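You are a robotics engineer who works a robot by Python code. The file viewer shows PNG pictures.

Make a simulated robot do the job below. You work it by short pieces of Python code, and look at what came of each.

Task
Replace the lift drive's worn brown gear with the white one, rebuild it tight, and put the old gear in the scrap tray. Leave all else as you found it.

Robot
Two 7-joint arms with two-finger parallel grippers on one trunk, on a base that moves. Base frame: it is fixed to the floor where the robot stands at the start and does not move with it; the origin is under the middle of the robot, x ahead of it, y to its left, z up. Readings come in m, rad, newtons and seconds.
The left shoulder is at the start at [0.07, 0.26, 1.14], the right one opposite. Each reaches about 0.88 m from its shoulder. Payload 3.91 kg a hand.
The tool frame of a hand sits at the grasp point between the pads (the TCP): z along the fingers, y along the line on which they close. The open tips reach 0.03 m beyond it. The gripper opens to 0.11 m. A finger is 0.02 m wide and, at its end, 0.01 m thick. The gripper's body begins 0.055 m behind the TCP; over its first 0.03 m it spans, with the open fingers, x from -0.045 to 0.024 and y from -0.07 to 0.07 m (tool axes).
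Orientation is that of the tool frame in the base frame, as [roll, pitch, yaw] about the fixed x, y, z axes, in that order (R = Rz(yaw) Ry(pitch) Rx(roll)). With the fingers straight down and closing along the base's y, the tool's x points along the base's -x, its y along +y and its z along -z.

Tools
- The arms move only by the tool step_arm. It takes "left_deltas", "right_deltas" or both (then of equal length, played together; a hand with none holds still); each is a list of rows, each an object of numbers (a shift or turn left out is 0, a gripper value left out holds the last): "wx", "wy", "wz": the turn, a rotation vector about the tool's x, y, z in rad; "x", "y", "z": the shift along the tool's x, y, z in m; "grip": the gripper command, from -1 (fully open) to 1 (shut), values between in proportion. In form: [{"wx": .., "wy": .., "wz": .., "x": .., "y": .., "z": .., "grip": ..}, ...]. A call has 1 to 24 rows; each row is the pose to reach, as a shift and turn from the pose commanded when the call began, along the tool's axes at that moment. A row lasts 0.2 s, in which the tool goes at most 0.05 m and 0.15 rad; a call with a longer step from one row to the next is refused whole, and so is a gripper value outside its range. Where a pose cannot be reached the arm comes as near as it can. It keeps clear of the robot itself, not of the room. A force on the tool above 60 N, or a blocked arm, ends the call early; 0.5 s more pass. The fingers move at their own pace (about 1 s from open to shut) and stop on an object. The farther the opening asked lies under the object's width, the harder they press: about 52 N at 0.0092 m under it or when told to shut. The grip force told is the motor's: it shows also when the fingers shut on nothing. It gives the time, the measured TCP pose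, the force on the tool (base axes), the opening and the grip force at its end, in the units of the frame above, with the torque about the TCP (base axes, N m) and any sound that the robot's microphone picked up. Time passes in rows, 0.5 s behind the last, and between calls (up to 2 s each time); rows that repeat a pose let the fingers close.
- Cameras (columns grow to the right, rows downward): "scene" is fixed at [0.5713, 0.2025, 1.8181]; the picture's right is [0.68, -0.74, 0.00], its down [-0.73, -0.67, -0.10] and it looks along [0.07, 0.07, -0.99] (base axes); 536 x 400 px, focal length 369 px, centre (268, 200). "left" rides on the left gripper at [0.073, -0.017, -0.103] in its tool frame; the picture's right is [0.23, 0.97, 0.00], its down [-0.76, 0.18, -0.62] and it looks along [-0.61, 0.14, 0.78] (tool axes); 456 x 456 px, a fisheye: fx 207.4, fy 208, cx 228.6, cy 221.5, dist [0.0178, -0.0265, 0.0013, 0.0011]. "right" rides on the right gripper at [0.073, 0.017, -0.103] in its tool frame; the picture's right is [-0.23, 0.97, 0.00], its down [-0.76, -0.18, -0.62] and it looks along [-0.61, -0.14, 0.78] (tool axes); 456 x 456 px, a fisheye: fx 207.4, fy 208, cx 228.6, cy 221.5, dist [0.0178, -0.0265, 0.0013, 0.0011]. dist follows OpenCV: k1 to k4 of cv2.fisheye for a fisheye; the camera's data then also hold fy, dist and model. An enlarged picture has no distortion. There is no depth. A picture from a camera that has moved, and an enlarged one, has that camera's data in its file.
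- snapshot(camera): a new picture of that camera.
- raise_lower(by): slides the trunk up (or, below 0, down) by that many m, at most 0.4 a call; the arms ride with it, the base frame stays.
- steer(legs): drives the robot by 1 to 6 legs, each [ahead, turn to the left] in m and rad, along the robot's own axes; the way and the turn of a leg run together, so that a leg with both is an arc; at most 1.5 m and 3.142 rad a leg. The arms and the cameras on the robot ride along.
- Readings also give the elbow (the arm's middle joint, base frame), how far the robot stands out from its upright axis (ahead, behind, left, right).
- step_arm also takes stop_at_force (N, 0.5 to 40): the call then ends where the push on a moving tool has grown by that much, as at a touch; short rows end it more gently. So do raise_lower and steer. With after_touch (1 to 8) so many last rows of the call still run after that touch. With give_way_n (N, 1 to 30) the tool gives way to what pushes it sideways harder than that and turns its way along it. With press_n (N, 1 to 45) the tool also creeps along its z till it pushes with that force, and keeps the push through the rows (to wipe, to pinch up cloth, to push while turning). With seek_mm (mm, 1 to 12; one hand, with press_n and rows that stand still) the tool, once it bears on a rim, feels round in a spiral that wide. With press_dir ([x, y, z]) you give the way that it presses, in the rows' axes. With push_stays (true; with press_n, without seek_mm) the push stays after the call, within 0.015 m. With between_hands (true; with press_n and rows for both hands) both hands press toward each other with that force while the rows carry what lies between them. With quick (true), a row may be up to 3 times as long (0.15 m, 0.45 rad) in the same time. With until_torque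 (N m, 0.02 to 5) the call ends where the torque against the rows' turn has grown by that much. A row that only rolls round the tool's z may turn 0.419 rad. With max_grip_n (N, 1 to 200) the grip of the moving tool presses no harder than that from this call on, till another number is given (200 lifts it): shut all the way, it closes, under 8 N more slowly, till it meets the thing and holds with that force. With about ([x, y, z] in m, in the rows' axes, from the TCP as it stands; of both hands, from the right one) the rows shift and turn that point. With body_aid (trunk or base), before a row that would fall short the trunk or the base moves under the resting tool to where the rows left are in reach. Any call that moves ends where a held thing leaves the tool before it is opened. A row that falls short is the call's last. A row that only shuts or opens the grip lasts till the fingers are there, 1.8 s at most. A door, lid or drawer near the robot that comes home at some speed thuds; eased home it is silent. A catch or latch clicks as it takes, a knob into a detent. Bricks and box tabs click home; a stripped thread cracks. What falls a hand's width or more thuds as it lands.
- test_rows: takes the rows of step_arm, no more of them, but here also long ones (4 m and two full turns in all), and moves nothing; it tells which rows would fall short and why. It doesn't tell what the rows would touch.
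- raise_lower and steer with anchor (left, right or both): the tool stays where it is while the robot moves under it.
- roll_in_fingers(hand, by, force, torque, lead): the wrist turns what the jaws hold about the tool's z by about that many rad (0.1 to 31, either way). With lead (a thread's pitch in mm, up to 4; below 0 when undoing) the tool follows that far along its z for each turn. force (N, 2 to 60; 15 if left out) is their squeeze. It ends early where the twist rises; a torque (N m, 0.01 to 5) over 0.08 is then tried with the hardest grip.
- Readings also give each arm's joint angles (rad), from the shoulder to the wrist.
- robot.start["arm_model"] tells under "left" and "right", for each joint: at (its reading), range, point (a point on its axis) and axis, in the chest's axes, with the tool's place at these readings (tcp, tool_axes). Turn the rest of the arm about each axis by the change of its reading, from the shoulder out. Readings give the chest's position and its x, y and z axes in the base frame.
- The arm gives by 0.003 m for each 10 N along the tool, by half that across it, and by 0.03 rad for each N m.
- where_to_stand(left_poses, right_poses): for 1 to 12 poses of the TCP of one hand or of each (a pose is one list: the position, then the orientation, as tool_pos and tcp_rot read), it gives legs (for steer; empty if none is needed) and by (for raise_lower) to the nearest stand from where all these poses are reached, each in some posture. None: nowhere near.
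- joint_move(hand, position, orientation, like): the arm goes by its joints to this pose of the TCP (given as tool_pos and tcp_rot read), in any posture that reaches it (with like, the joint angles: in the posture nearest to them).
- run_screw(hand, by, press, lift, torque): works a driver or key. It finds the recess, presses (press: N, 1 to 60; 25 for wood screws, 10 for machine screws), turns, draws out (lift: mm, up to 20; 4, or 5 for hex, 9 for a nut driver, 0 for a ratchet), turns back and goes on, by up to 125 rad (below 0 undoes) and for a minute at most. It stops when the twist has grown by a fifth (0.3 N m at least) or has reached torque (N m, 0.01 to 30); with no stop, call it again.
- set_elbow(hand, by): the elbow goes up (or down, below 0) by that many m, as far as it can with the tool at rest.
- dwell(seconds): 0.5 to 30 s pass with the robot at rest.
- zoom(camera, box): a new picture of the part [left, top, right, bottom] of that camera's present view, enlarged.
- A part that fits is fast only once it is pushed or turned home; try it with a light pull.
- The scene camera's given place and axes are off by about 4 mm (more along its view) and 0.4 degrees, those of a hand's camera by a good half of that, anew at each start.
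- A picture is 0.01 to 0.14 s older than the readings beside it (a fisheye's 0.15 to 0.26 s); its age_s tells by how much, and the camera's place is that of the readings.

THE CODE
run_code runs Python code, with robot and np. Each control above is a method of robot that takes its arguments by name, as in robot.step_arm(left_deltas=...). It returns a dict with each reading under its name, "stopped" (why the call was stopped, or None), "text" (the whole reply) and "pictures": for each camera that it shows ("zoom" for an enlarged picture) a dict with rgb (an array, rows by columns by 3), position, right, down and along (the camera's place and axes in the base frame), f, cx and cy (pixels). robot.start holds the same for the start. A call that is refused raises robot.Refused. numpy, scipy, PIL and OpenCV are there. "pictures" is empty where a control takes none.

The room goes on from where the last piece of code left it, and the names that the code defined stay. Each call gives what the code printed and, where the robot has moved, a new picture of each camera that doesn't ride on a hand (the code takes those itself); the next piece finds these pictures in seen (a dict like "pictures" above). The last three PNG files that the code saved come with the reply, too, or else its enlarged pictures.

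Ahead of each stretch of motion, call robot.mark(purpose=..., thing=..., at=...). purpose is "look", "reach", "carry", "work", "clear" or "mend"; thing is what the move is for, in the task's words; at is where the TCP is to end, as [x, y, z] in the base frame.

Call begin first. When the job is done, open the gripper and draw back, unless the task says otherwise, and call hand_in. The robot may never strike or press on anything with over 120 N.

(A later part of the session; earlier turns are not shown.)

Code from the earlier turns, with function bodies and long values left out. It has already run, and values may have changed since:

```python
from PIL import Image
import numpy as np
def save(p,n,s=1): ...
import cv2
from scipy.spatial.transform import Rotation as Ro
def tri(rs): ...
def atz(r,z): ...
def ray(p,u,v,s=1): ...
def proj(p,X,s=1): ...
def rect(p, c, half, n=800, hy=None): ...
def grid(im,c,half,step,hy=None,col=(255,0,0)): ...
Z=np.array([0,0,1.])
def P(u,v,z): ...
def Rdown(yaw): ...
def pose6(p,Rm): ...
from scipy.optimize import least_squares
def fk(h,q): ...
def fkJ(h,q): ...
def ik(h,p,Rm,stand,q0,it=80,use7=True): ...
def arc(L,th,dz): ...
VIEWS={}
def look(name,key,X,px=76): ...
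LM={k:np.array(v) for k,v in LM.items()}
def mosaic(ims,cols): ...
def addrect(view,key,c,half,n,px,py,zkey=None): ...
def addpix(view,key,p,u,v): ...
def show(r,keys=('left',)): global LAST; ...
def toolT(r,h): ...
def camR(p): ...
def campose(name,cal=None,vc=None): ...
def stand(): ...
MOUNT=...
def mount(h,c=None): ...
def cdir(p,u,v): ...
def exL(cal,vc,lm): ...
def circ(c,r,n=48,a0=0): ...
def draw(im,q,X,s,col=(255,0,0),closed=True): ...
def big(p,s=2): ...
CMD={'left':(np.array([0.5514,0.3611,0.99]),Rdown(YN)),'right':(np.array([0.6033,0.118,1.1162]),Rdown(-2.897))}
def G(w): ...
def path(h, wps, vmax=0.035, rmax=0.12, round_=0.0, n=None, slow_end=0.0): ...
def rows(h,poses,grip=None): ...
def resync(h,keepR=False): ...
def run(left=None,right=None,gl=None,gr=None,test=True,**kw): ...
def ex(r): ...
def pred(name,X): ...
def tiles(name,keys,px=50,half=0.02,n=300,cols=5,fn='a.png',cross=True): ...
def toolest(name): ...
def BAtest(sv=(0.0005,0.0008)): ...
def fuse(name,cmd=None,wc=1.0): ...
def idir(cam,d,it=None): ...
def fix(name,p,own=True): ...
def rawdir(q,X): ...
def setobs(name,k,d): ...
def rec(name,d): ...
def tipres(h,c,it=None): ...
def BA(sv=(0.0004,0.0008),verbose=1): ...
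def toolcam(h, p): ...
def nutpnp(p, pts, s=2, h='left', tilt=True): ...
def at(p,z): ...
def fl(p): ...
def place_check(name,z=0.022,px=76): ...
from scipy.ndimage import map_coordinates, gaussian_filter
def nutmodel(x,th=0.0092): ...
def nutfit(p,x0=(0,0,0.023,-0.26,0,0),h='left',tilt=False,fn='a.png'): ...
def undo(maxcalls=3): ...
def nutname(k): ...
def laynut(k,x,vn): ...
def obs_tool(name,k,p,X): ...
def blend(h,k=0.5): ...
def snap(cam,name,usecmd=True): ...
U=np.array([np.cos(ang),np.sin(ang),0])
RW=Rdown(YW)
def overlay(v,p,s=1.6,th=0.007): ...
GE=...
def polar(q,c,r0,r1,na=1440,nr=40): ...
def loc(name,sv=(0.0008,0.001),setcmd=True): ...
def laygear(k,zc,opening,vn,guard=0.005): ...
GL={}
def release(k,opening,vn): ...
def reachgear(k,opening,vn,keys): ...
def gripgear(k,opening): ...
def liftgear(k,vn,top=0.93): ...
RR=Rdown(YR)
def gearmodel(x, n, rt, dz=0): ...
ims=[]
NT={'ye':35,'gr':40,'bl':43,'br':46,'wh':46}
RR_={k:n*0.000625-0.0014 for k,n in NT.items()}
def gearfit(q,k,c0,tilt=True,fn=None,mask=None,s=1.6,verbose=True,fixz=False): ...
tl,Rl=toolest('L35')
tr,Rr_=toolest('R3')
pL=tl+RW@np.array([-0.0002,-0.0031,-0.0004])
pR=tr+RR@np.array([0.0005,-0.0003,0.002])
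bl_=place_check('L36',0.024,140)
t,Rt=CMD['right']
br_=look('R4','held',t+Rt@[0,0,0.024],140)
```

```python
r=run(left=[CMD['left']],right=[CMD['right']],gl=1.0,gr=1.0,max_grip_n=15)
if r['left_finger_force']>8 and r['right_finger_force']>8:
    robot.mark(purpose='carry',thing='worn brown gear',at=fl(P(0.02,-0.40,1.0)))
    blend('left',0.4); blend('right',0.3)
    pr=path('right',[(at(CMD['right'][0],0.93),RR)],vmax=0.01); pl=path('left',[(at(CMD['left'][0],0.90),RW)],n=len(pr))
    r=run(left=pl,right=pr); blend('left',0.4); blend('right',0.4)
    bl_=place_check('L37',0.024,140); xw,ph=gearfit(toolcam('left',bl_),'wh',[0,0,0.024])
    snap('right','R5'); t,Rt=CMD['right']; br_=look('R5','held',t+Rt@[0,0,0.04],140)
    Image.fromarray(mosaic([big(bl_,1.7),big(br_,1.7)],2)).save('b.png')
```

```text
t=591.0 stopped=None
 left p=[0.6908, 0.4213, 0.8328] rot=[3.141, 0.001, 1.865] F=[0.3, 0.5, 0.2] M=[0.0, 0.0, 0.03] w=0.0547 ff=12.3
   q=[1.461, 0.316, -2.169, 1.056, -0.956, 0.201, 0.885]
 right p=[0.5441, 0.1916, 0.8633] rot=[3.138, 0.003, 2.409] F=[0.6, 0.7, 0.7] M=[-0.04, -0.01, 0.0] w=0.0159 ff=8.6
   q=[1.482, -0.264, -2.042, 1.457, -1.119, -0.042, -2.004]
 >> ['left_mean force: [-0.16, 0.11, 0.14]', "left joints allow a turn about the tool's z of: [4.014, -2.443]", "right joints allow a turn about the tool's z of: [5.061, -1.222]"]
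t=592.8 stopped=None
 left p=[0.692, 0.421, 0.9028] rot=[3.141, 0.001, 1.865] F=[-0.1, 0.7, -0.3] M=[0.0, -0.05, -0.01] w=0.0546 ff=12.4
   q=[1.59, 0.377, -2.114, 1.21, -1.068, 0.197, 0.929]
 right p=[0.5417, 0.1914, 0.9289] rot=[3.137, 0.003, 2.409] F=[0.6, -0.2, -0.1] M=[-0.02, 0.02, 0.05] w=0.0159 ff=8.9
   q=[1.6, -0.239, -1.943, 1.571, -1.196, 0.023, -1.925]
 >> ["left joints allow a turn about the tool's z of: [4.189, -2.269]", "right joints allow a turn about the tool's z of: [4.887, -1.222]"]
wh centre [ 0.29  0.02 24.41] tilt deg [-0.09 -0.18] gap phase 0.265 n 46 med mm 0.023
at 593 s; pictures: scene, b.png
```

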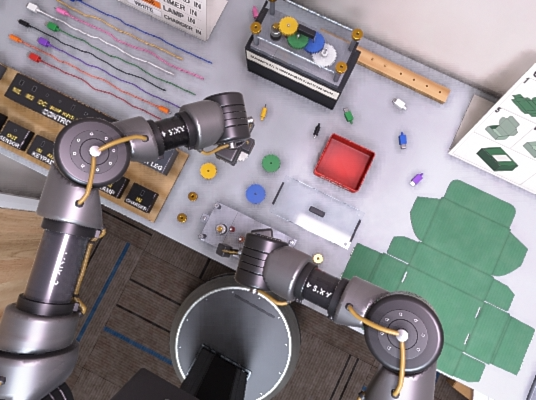

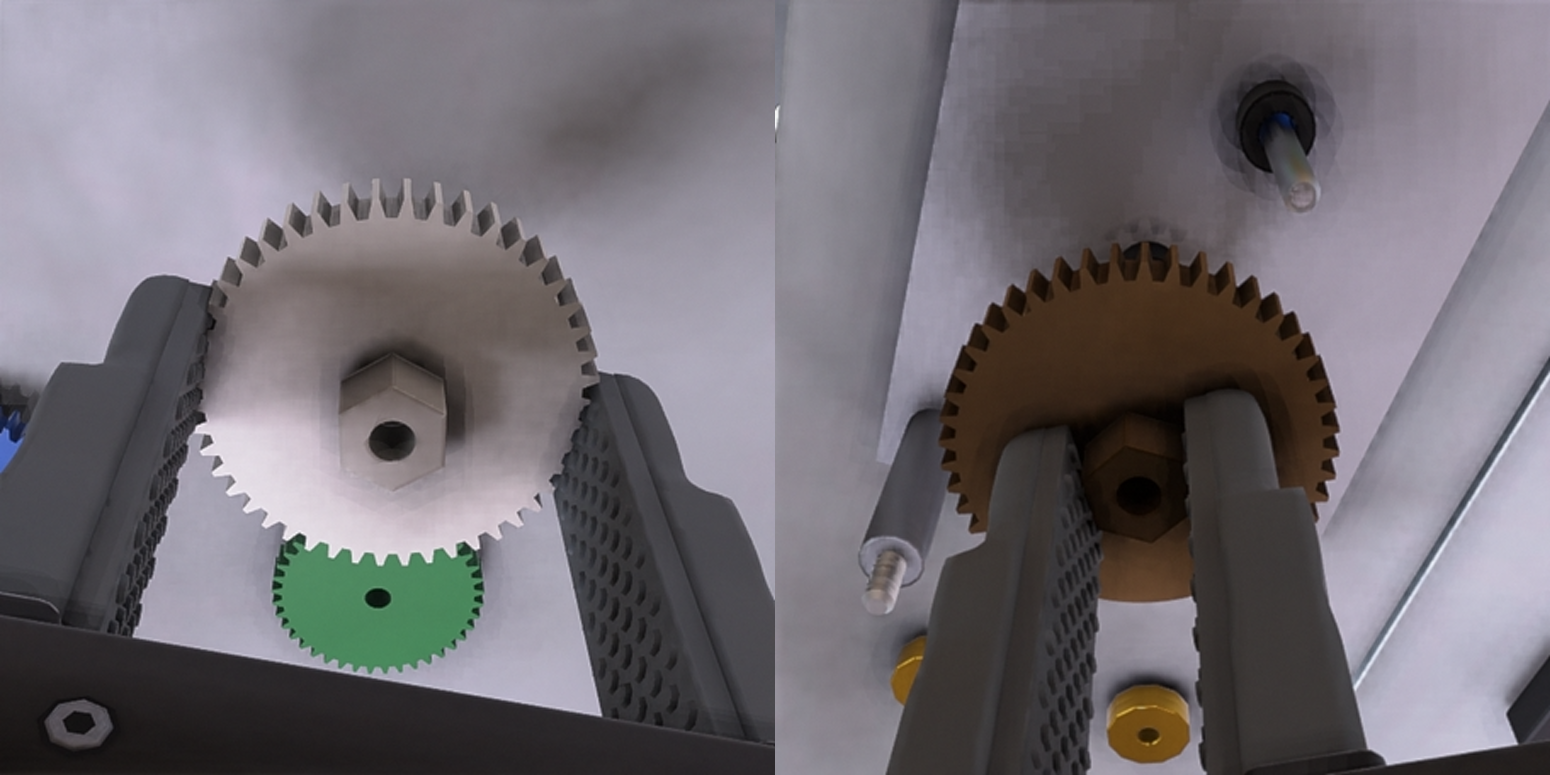

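```python
s=LM['sbr']
def over(s,x,z,Rm=None):
    Rm=RW if Rm is None else Rm; o=Rm@x[:3]; return np.array([s[0]-o[0],s[1]-o[1],z])
ph_=over(s,xw,0.862+0.0244+0.007+0.0035)
pr=path('right',[(at(CMD['right'][0],0.95),RR),(P(0.02,-0.40,1.0),Rdown(np.radians(150)))],round_=0.01,vmax=0.04)
pl=path('left',[(P(0.13,0.06,0.93),RW),(at(ph_,0.925),RW),(ph_,RW)],round_=0.012,slow_end=1,vmax=0.028)
pl=[CMD['left']]*2+pl; print(len(pr),len(pl))
print([round(float(np.linalg.norm(a[0][:2]-b[0][:2])),2) for a,b in zip(pl,pr+[pr[-1]]*10)])
robot.mark(purpose='carry',thing='white gear',at=fl(at(ph_,0.856)))
r=run(left=pl,right=pr); blend('left',0.4); blend('right',0.5)
b=place_check('L38',0.024,140); xw,ph=gearfit(toolcam('left',b),'wh',[0,0,0.024]); save(b,'b.png',1.7)
tiles('L38',['sbl','sgr','sye'],50,n=400,half=0.012,cols=4)
```

```text
12 16
[0.27, 0.28, 0.3, 0.3, 0.31, 0.32, 0.33, 0.34, 0.36, 0.37, 0.37, 0.37, 0.35, 0.34, 0.34, 0.34]
t=596.5 stopped=None
 left p=[0.5412, 0.1904, 0.8973] rot=[-3.141, 0.002, 1.857] F=[-0.8, 0.3, 4.4] M=[0.05, 0.0, 0.01] w=0.0546 ff=11.7
   q=[1.527, 0.148, -1.969, 1.908, -1.197, -0.169, 1.777]
 right p=[0.6671, -0.1294, 1.0013] rot=[3.141, 0.002, 2.614] F=[-0.5, 0.4, -0.3] M=[0.0, -0.02, 0.01] w=0.0159 ff=8.3
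   q=[1.836, 0.665, -2.04, 2.068, -1.208, 0.04, -2.578]
 >> ["left joints allow a turn about the tool's z of: [4.887, -1.222]", "right joints allow a turn about the tool's z of: [5.585, -0.349]"]
wh centre [ 0.27  0.01 24.43] tilt deg [-0.16 -0.15] gap phase 0.254 n 45 med mm 0.027
at 597 s; pictures: scene, b.png, a.png
```

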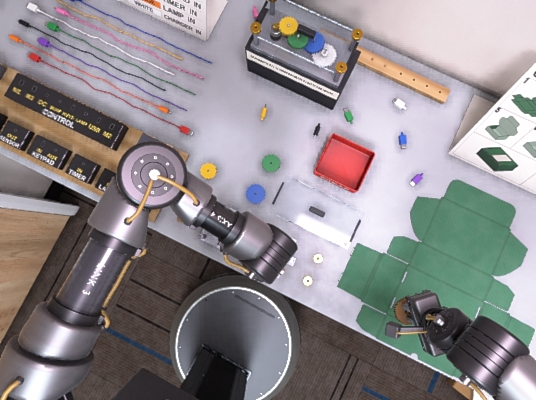

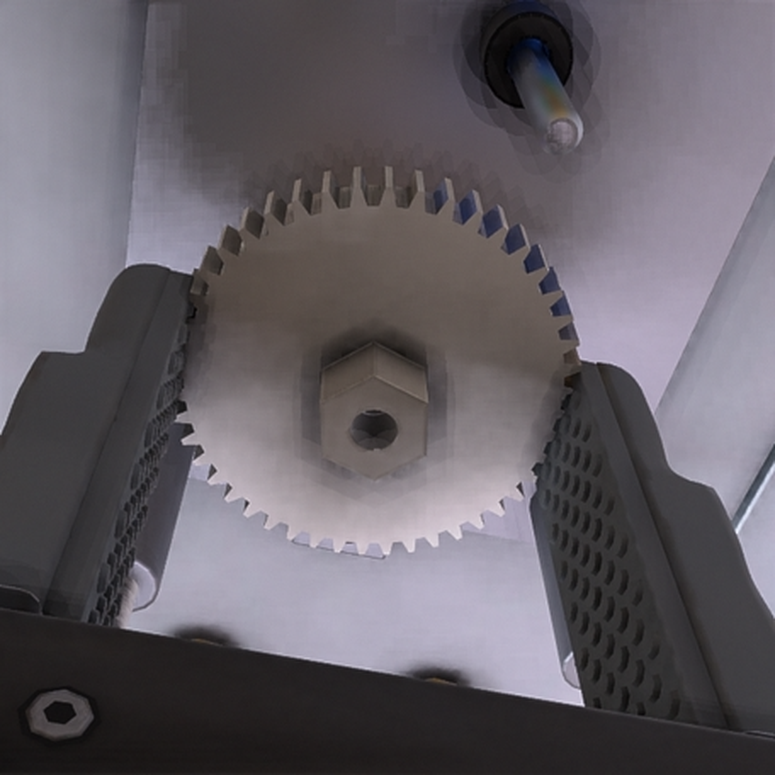

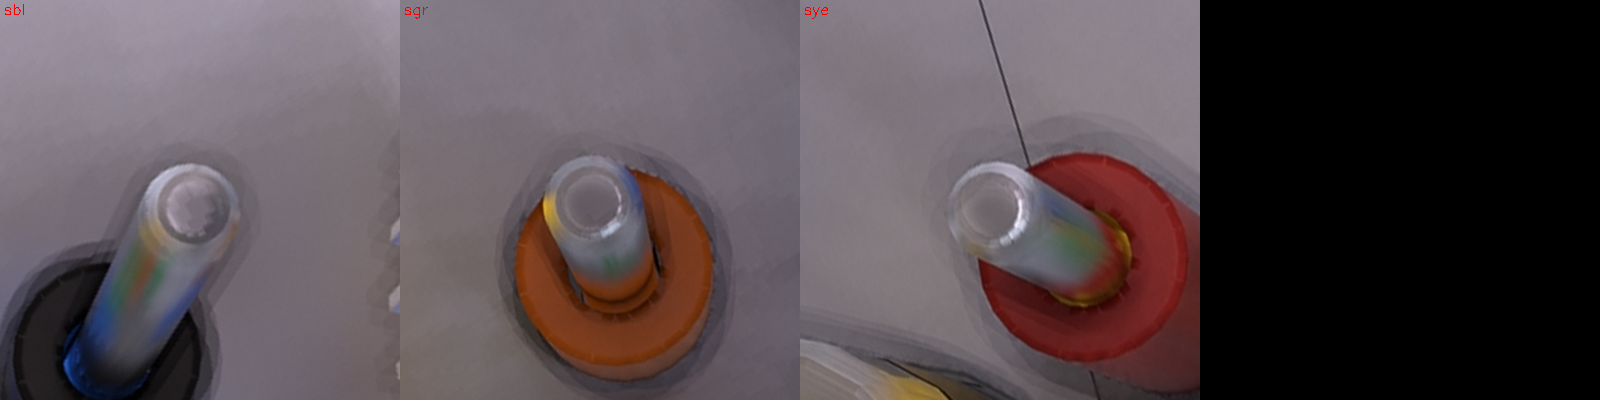

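```python
r=robot.dwell(seconds=0.5); print(r['left_mean force'],r['left_contact_force'],r['left_moment'],r['left_tool_pos'])
rec('L38',{'sbl':(193,203),'sgr':(592,198),'sye':(991,204)})
t,Rt=loc('L38',setcmd=False); print('gear centre - shaft',t+Rt@(xw[:3]+[0,0,0.007])-LM['sbr'])
b=look('L38','hub',t+Rt@[0,0,0.016],40); save(b,'a.png',1.5)
```

```text
[0.03, 0.09, 4.64] [-0.2, 0.8, 3.9] [0.05, -0.01, 0.02] [0.5415, 0.1903, 0.8973]
loc [0.5419 0.1898 0.8966] [-3.139   0.0033  1.8575] res mm [0.1  0.22 0.14] | cmd [0.5433 0.1913 0.8971]
gear centre - shaft [-0.0029 -0.0022  0.0031]
at 597 s; pictures: scene, a.png
```

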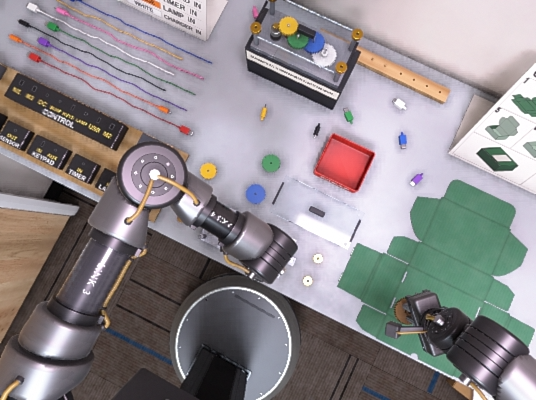

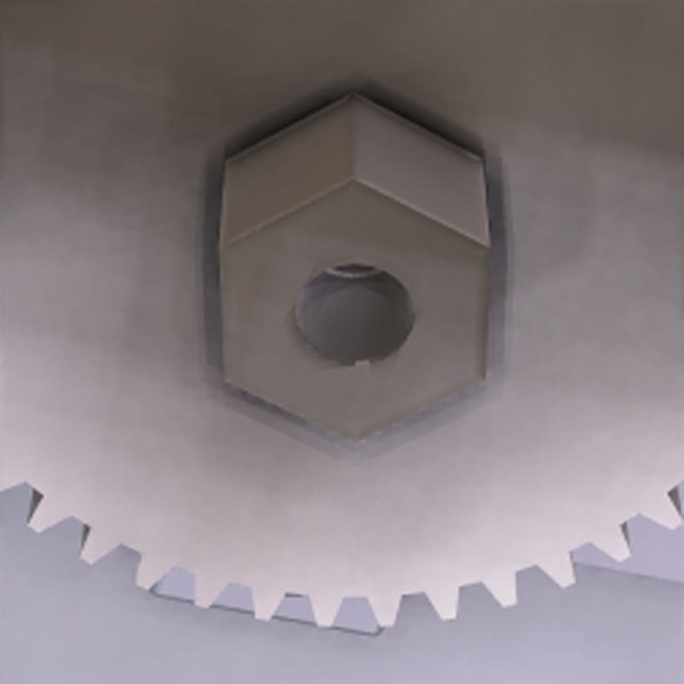

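```python
b=look('L38','hub2',t+Rt@[0,0,0.016],20); q=toolcam('left',b); im=np.clip(big(b,1.7).astype(float)*1.6,0,255).astype('u1'); im2=im.copy()
for dz,col in ((0,(255,0,0)),(0.008,(0,255,0)),(0.010,(0,255,255)),(0.012,(255,255,0))):
    draw(im2,q,circ(xw[:3]+[0,0,-0.009+dz],0.0032 if dz==0 else 0.002),1.7,col)
Image.fromarray(mosaic([im,im2],2)).save('a.png')
p=VIEWS['R5']['z']['held']; q=fix('R5',p); im=np.clip(big(p,1.8).astype(float)*1.8,0,255).astype('u1')
for z in (0.815,0.825,0.862): draw(im,q,circ(at(LM['sbr'],z),0.003),1.8)
Image.fromarray(mosaic([im,big(VIEWS['L38']['full'],1.8)],2)).save('b.png')
```

```text
at 597 s; pictures: a.png, b.png
```

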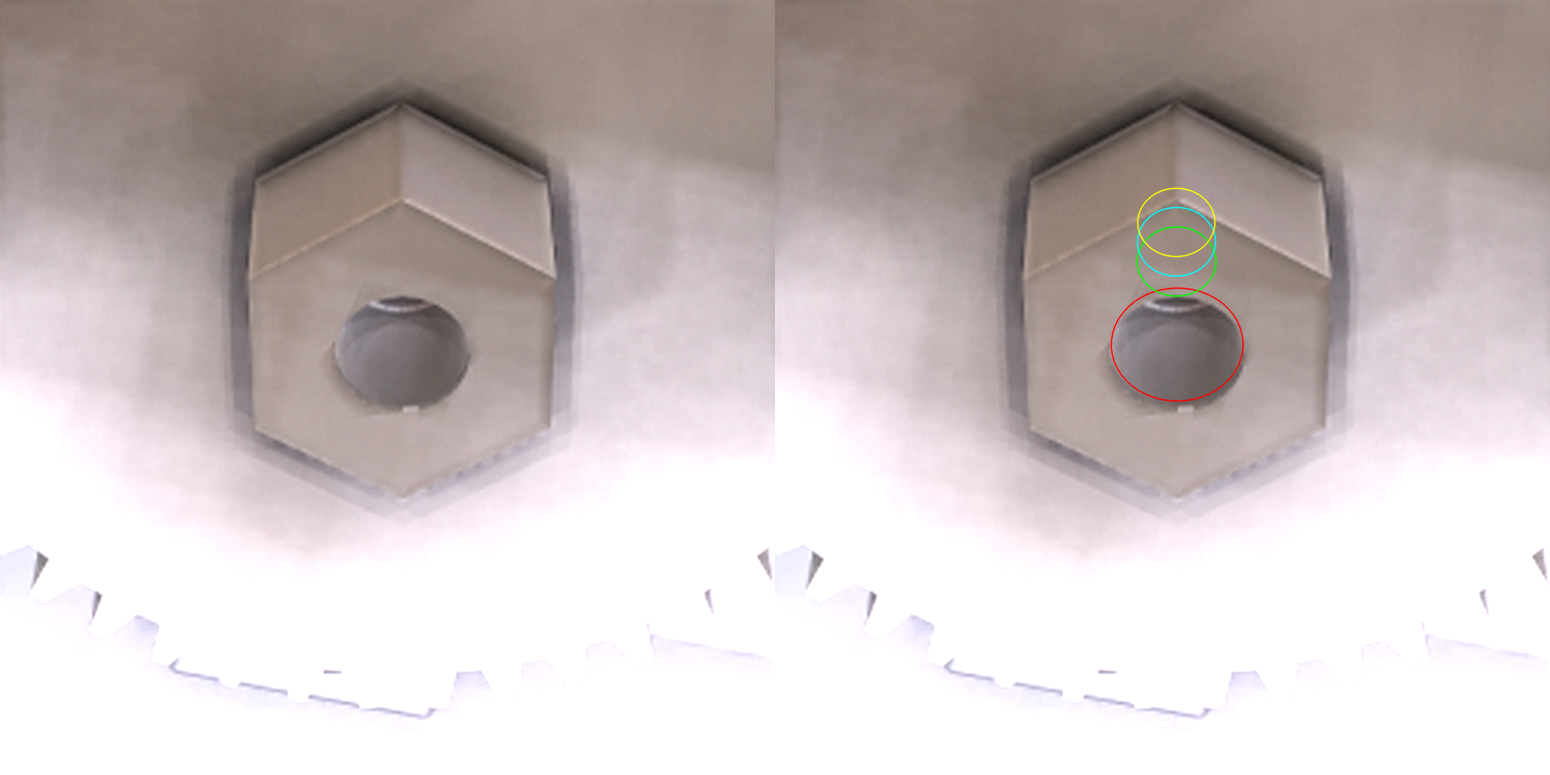

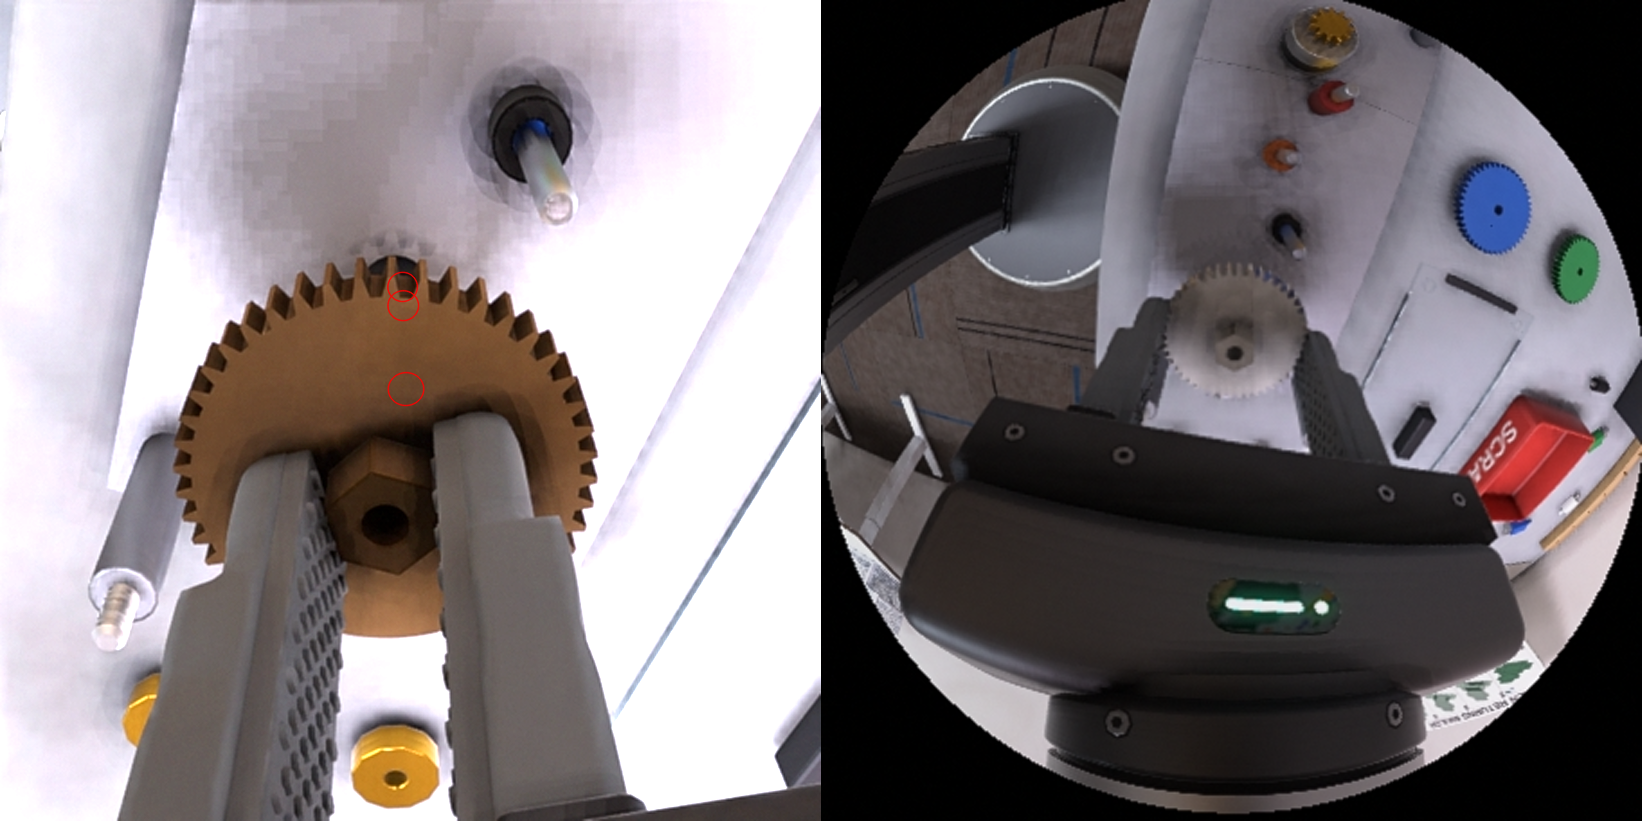

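```python
t,Rt=toolest('L38'); CMD['left']=(t,RW); tgt=over(LM['sbr'],xw,t[2]+0.0004)
robot.mark(purpose='mend',thing='shaft of the brown gear',at=fl(tgt))
r=run(left=[(t+(tgt-t)*k,RW) for k in (0.3,0.6,0.85,0.85,0.85)],stop_at_force=8)
b=place_check('L39',0.024,140); xw2,ph=gearfit(toolcam('left',b),'wh',[0,0,0.024]); b2=look('L39','hub',CMD['left'][0]+RW@[0,0,0.016],40)
Image.fromarray(mosaic([big(b,1.5),big(b2,1.5)],2)).save('b.png')
tiles('L39',['sbl','sgr','sye'],50,n=400,half=0.012,cols=3)
```

```text
t=598.2 stopped=None
 left p=[0.5465, 0.1932, 0.8964] rot=[-3.139, 0.002, 1.857] F=[0.0, 0.2, 3.9] M=[0.01, 0.02, 0.01] w=0.0546 ff=11.8
   q=[1.529, 0.154, -1.969, 1.897, -1.196, -0.164, 1.761]
 >> ['left_mean force: [-0.44, 0.29, 3.7]', "left joints allow a turn about the tool's z of: [4.887, -1.222]"]
wh centre [ 0.31  0.03 24.34] tilt deg [0.01 0.15] gap phase 0.247 n 46 med mm 0.025
at 598 s; pictures: scene, b.png, a.png
```

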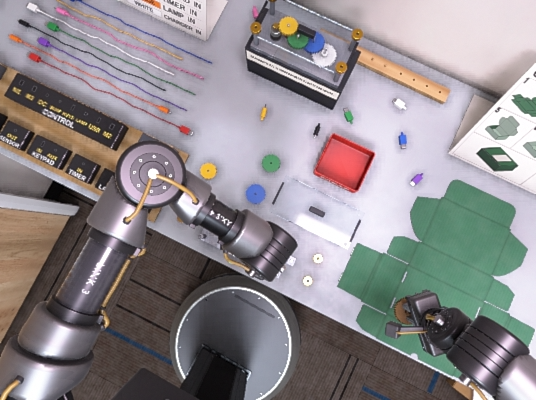

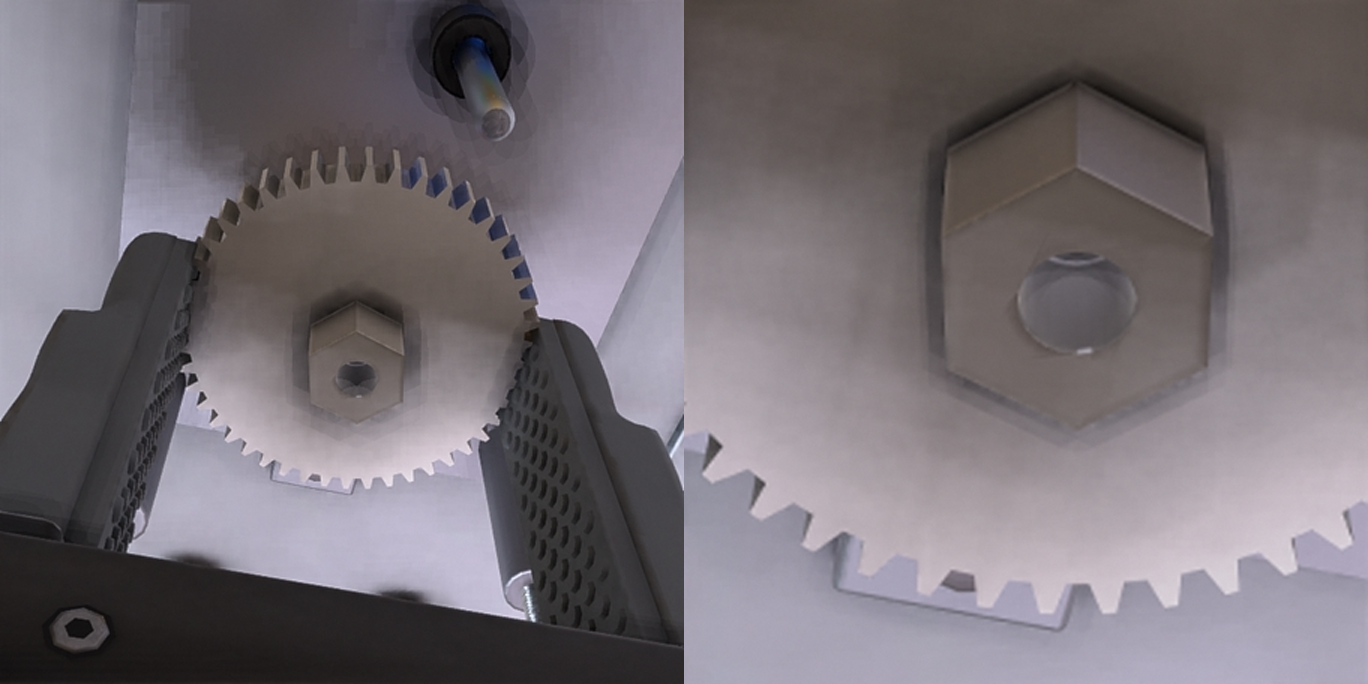

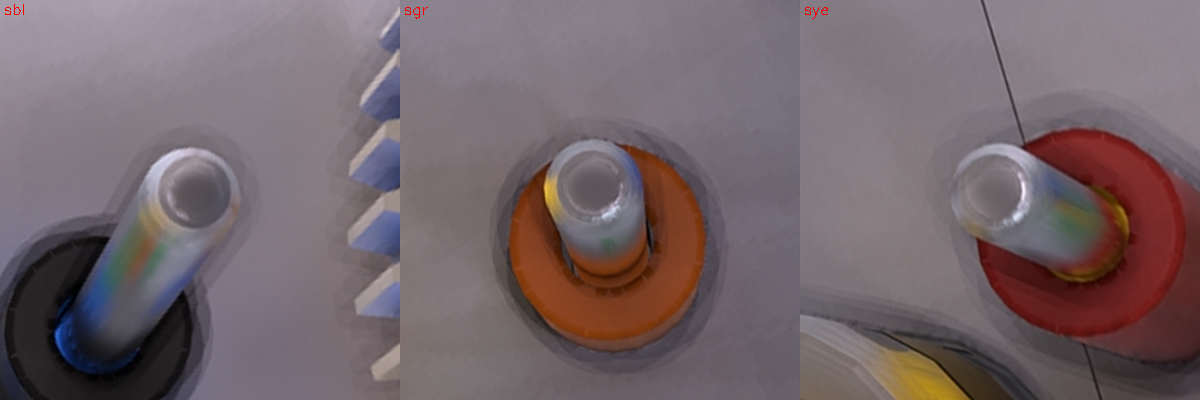

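```python
rec('L39',{'sbl':(195,188),'sgr':(594,183),'sye':(996,186)})
t,Rt=loc('L39'); print('gear centre - shaft',t+Rt@(xw[:3]+[0,0,0.007])-LM['sbr']); CMD['left']=(t,RW)
RV=Ro.from_rotvec(U*np.radians(40)).as_matrix()@Rdown(np.radians(165)); pv=P(0.055,-0.245,0.89)
print('fingers',RV[:,2],'cam',pv+RV@MOUNT['right'][0])
q=dict(VIEWS['R0']['full']); Rc=RV@MOUNT['right'][1]; q.update(position=pv+RV@MOUNT['right'][0],right=Rc[:,0],down=Rc[:,1],along=Rc[:,2])
print(proj(q,[at(LM['sbr'],0.815),at(LM['sbr'],0.86),at(LM['sbl'],0.83),at(LM['sye'],0.85)]))
pr=path('right',[(pv,RV)],slow_end=1); print(len(pr))
robot.mark(purpose='look',thing='shaft of the brown gear',at=fl(pv))
r=run(right=pr); blend('right',0.6); print(r['left_contact_force'],r['left_tool_pos'])
snap('right','R6'); b=look('R6','foot',at(LM['sbr'],0.835),60); save(b,'a.png',2); save(VIEWS['R6']['full'],'b.png',2)
```

```text
loc [0.5449 0.1924 0.8964] [-3.1383  0.0034  1.8564] res mm [0.11 0.16 0.03] | cmd [0.5443 0.1916 0.8969]
gear centre - shaft [0.0001 0.0004 0.0029]
fingers [-0.1835  0.616  -0.766 ] cam [ 0.6143 -0.0104  1.0028]
[[248.4868  54.7837]
 [270.3258  36.826 ]
 [275.5982  46.5981]
 [302.7618  28.0175]]
10
t=600.8 stopped=None
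 right p=[0.6581, 0.0298, 0.887] rot=[2.517, -0.35, 2.993] F=[-0.1, -0.1, 0.2] M=[-0.02, -0.02, 0.01] w=0.0159 ff=9.5
   q=[1.555, 0.515, -2.347, 1.733, -0.161, 0.183, -3.016]
 >> ["right joints allow a turn about the tool's z of: [6.283, 0.0]"]
[-1.6, 0.3, 3.9] [0.5465, 0.1931, 0.8963]
at 601 s; pictures: scene, a.png, b.png
```

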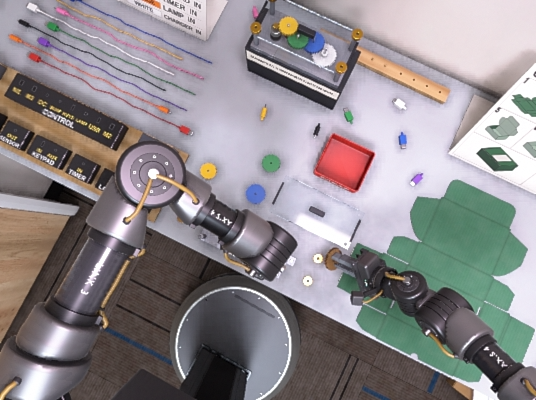

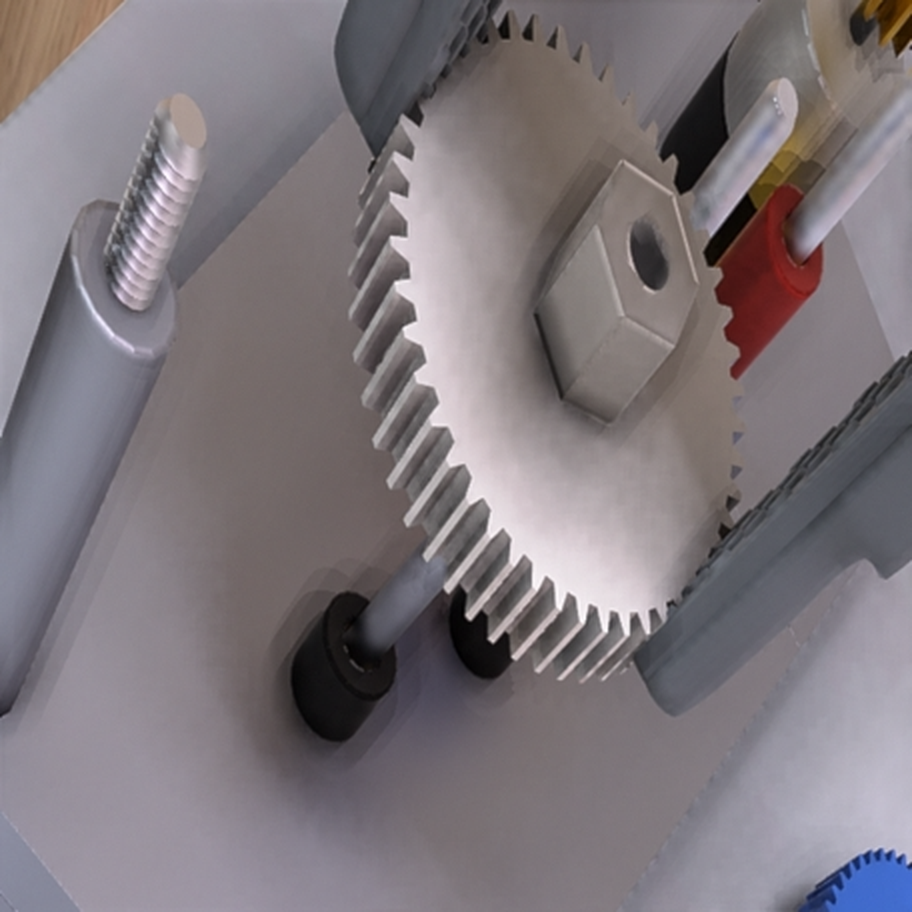

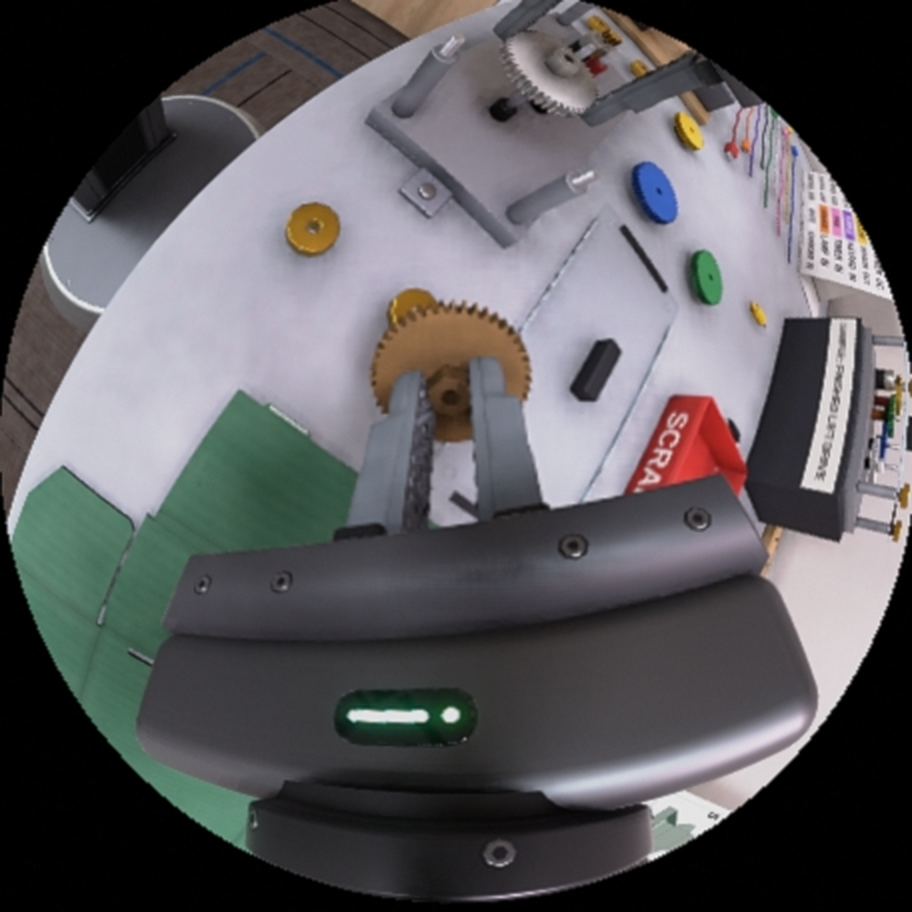

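```python
LM['tC']=at(LM['C'],LM['tA'][2]); LM['tD']=at(LM['D'],LM['tA'][2])
tiles('R6',['tC','tD','sgr','sye'],30,n=400,half=0.012,cols=4)
b2=look('R6','foot2',at(LM['sbr'],0.825),30)
im=(255*(big(b2,2)/255.)**0.55).astype('u1'); Image.fromarray(im).save('b.png')
```

```text
at 601 s; pictures: a.png, b.png
```

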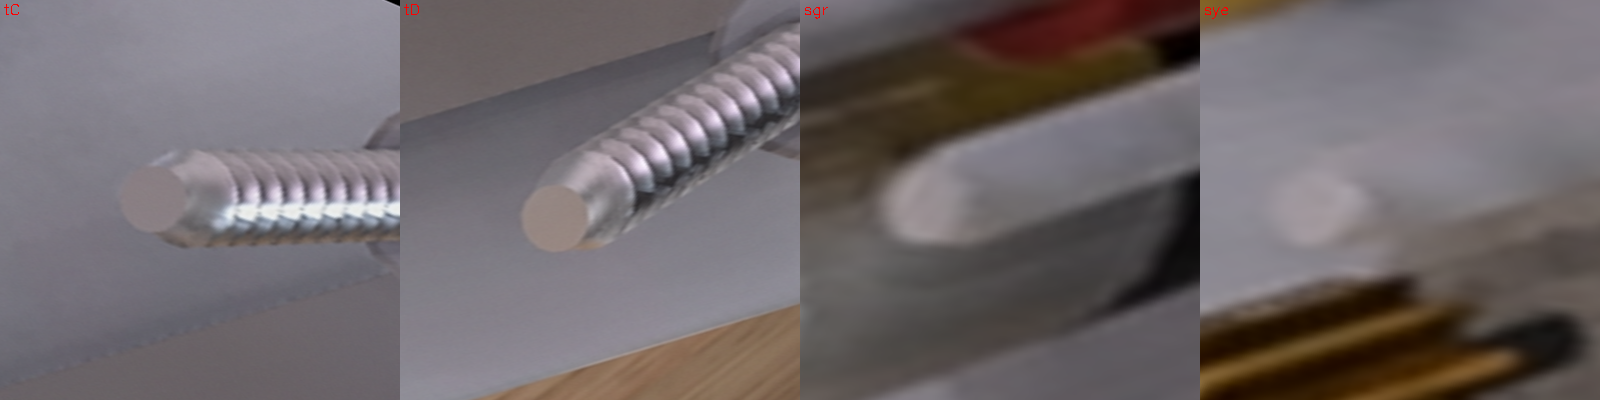

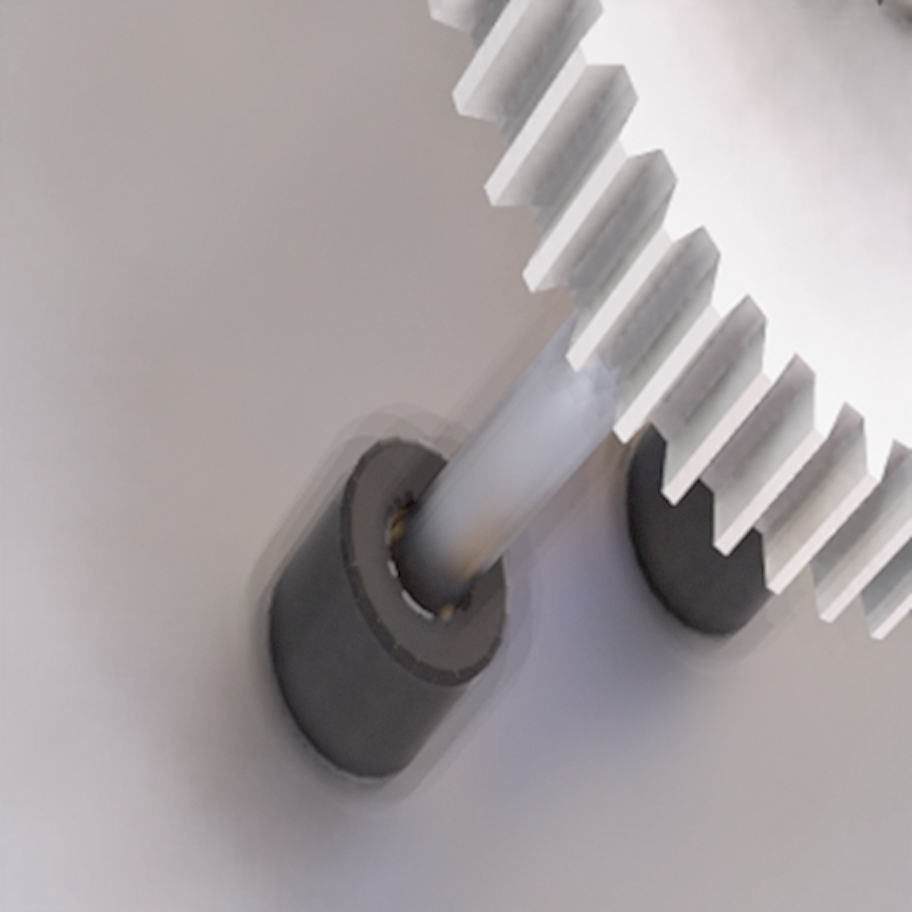

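```python
rec('R6',{'tC':(153,199),'tD':(554,218),'sgr':(916,206),'sye':(1312,209)})
loc('R6',sv=(0.0015,0.003),setcmd=False)
q=fix('R6',b2); im=(255*(big(b2,2)/255.)**0.55).astype('u1')
for k in ('sbr','sbl'):
    for z,r_,col in ((0.815,0.007,(255,0,0)),(0.825,0.007,(255,0,0)),(0.825,0.003,(0,255,0)),(0.84,0.003,(0,255,0))): draw(im,q,circ(at(LM[k],z),r_),2,col)
Image.fromarray(im).save('b.png')
ims=[]
for v,p,s_ in (('R3',VIEWS['R3']['z']['held'],1.5),('L39',VIEWS['L39']['z']['held'],1.5),('R5',VIEWS['R5']['z']['held'],1.5)):
    q=fix(v,p); im=(255*(big(p,s_)/255.)**0.55).astype('u1')
    for k in ('sbl','sbr'):
        for z,r_,col in ((0.815,0.007,(255,0,0)),(0.825,0.007,(255,255,0)),(0.862,0.002,(0,255,0))): draw(im,q,circ(at(LM[k],z),r_),s_,col)
    ims.append(im[:400,200:])
Image.fromarray(mosaic(ims,3)).save('a.png')
```

```text
loc [0.6581 0.0291 0.8857] [ 2.5212 -0.3483  2.9964] res mm [0.05 0.07 0.28 0.16] | cmd [0.6582 0.0295 0.8882]
at 601 s; pictures: b.png, a.png
```

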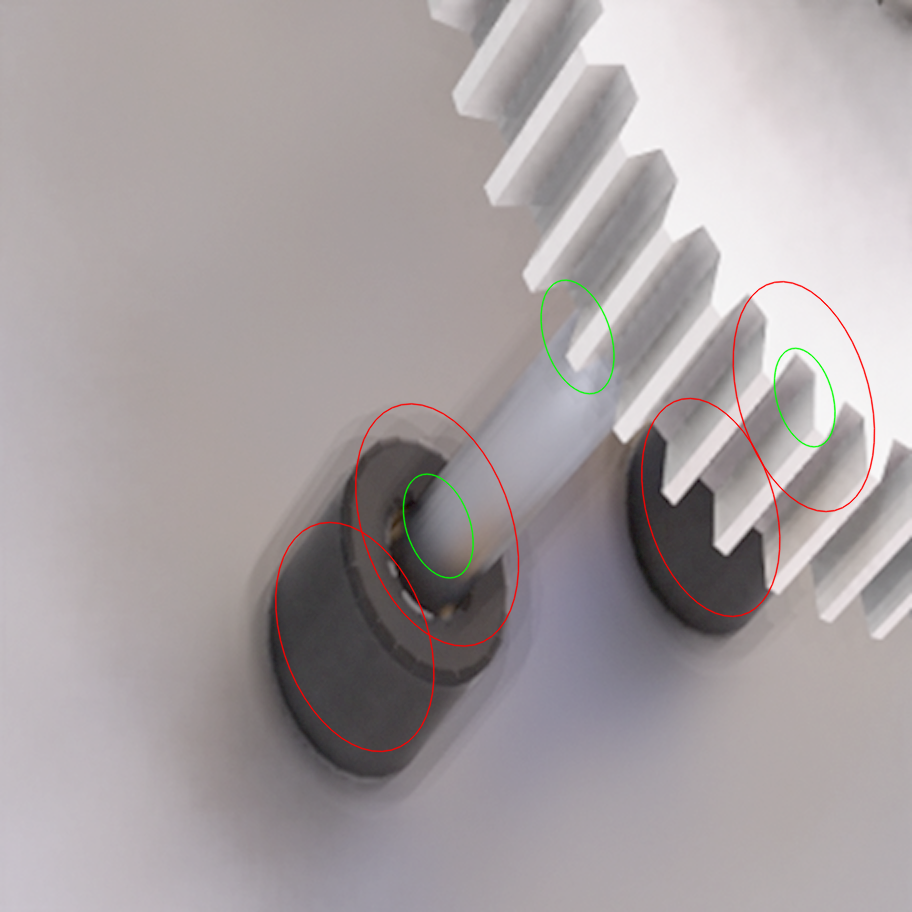

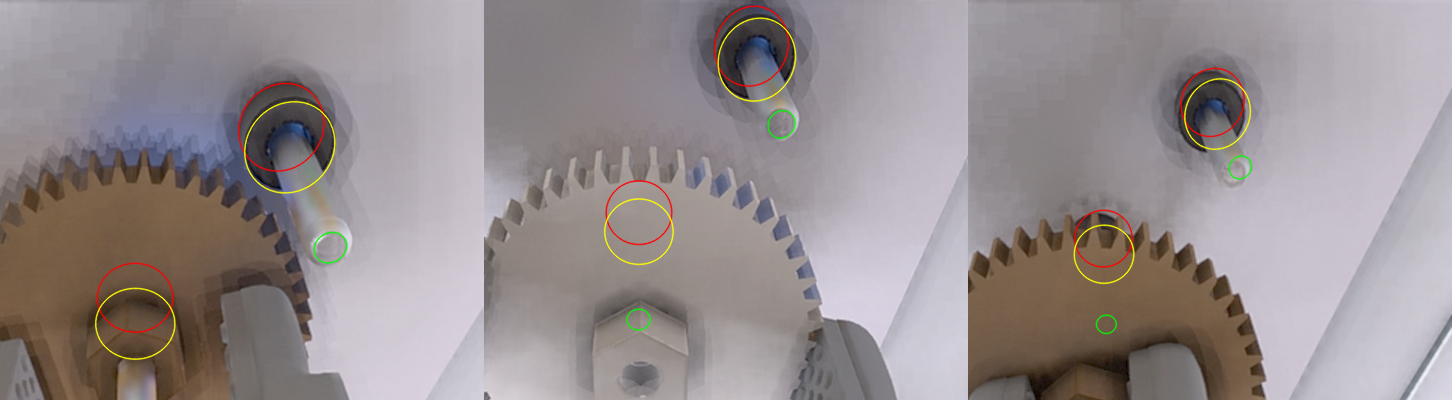

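```python
b=VIEWS['R6']['z']['foot']; q=fix('R6',b)
im=(255*(big(b,2)/255.)**0.7).astype('u1')
t,Rt=toolest('L39'); cg=t+Rt@xw2[:3]; print(cg)
draw(im,q,circ(cg,RR_['wh'],90),2); draw(im,q,circ(cg+[0,0,0.01],0.0032),2); draw(im,q,circ(cg-[0,0,0.007],0.03,90),2,(0,255,255))
for k in ('sbr','sbl'): draw(im,q,np.array([at(LM[k],0.8135),at(LM[k],0.885)]),2,(0,255,0),False)
draw(im,q,np.array([at(LM['D'],0.8135),at(LM['D'],0.885)]),2,(0,255,0),False)
Image.fromarray(im).save('a.png')
# vertical plane through the socket, facing the camera
def vrect(q,c,hw,z0,z1,ppm=20000):
    d=at(c,0)-at(q['position'],0); d/=np.linalg.norm(d); e=np.cross(d,Z)
    S,ZZ=np.meshgrid(np.arange(-hw,hw,1/ppm)+.5/ppm,np.arange(z1,z0,-1/ppm)-.5/ppm); X=at(c,0)+S[...,None]*e+ZZ[...,None]*Z
    uv=proj(q,X.reshape(-1,3))-.5; im=cv2.remap(q['rgb'],uv[:,0].reshape(S.shape).astype('f4'),uv[:,1].reshape(S.shape).astype('f4'),cv2.INTER_CUBIC)
    im=(255*(im/255.)**0.6).astype('u1')
    for s_ in (-0.003,0,0.003): im[::4,int((s_+hw)*ppm)]=[255,0,0]
    for z in np.arange(np.ceil(z0/0.005)*0.005,z1-1e-4,0.005):
        j=min(im.shape[0]-1,int((z1-z)*ppm)); im[j,::6]=[0,255,0]; cv2.putText(im,'%.3f'%z,(2,j-2),0,0.45,(0,120,0),1)
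    print('right is',e); return im
Image.fromarray(mosaic([vrect(fix('R6',b2),LM['sbr'],0.015,0.803,0.848),vrect(q,LM['sbr'],0.015,0.855,0.90),vrect(fix('R6',b2),LM['sbl'],0.015,0.803,0.848)],3)).save('b.png')
```

```text
[0.5448 0.1926 0.872 ]
right is [ 0.9483  0.3173 -0.    ]
right is [ 0.9483  0.3173 -0.    ]
right is [ 0.9653  0.2613 -0.    ]
at 601 s; pictures: a.png, b.png
```

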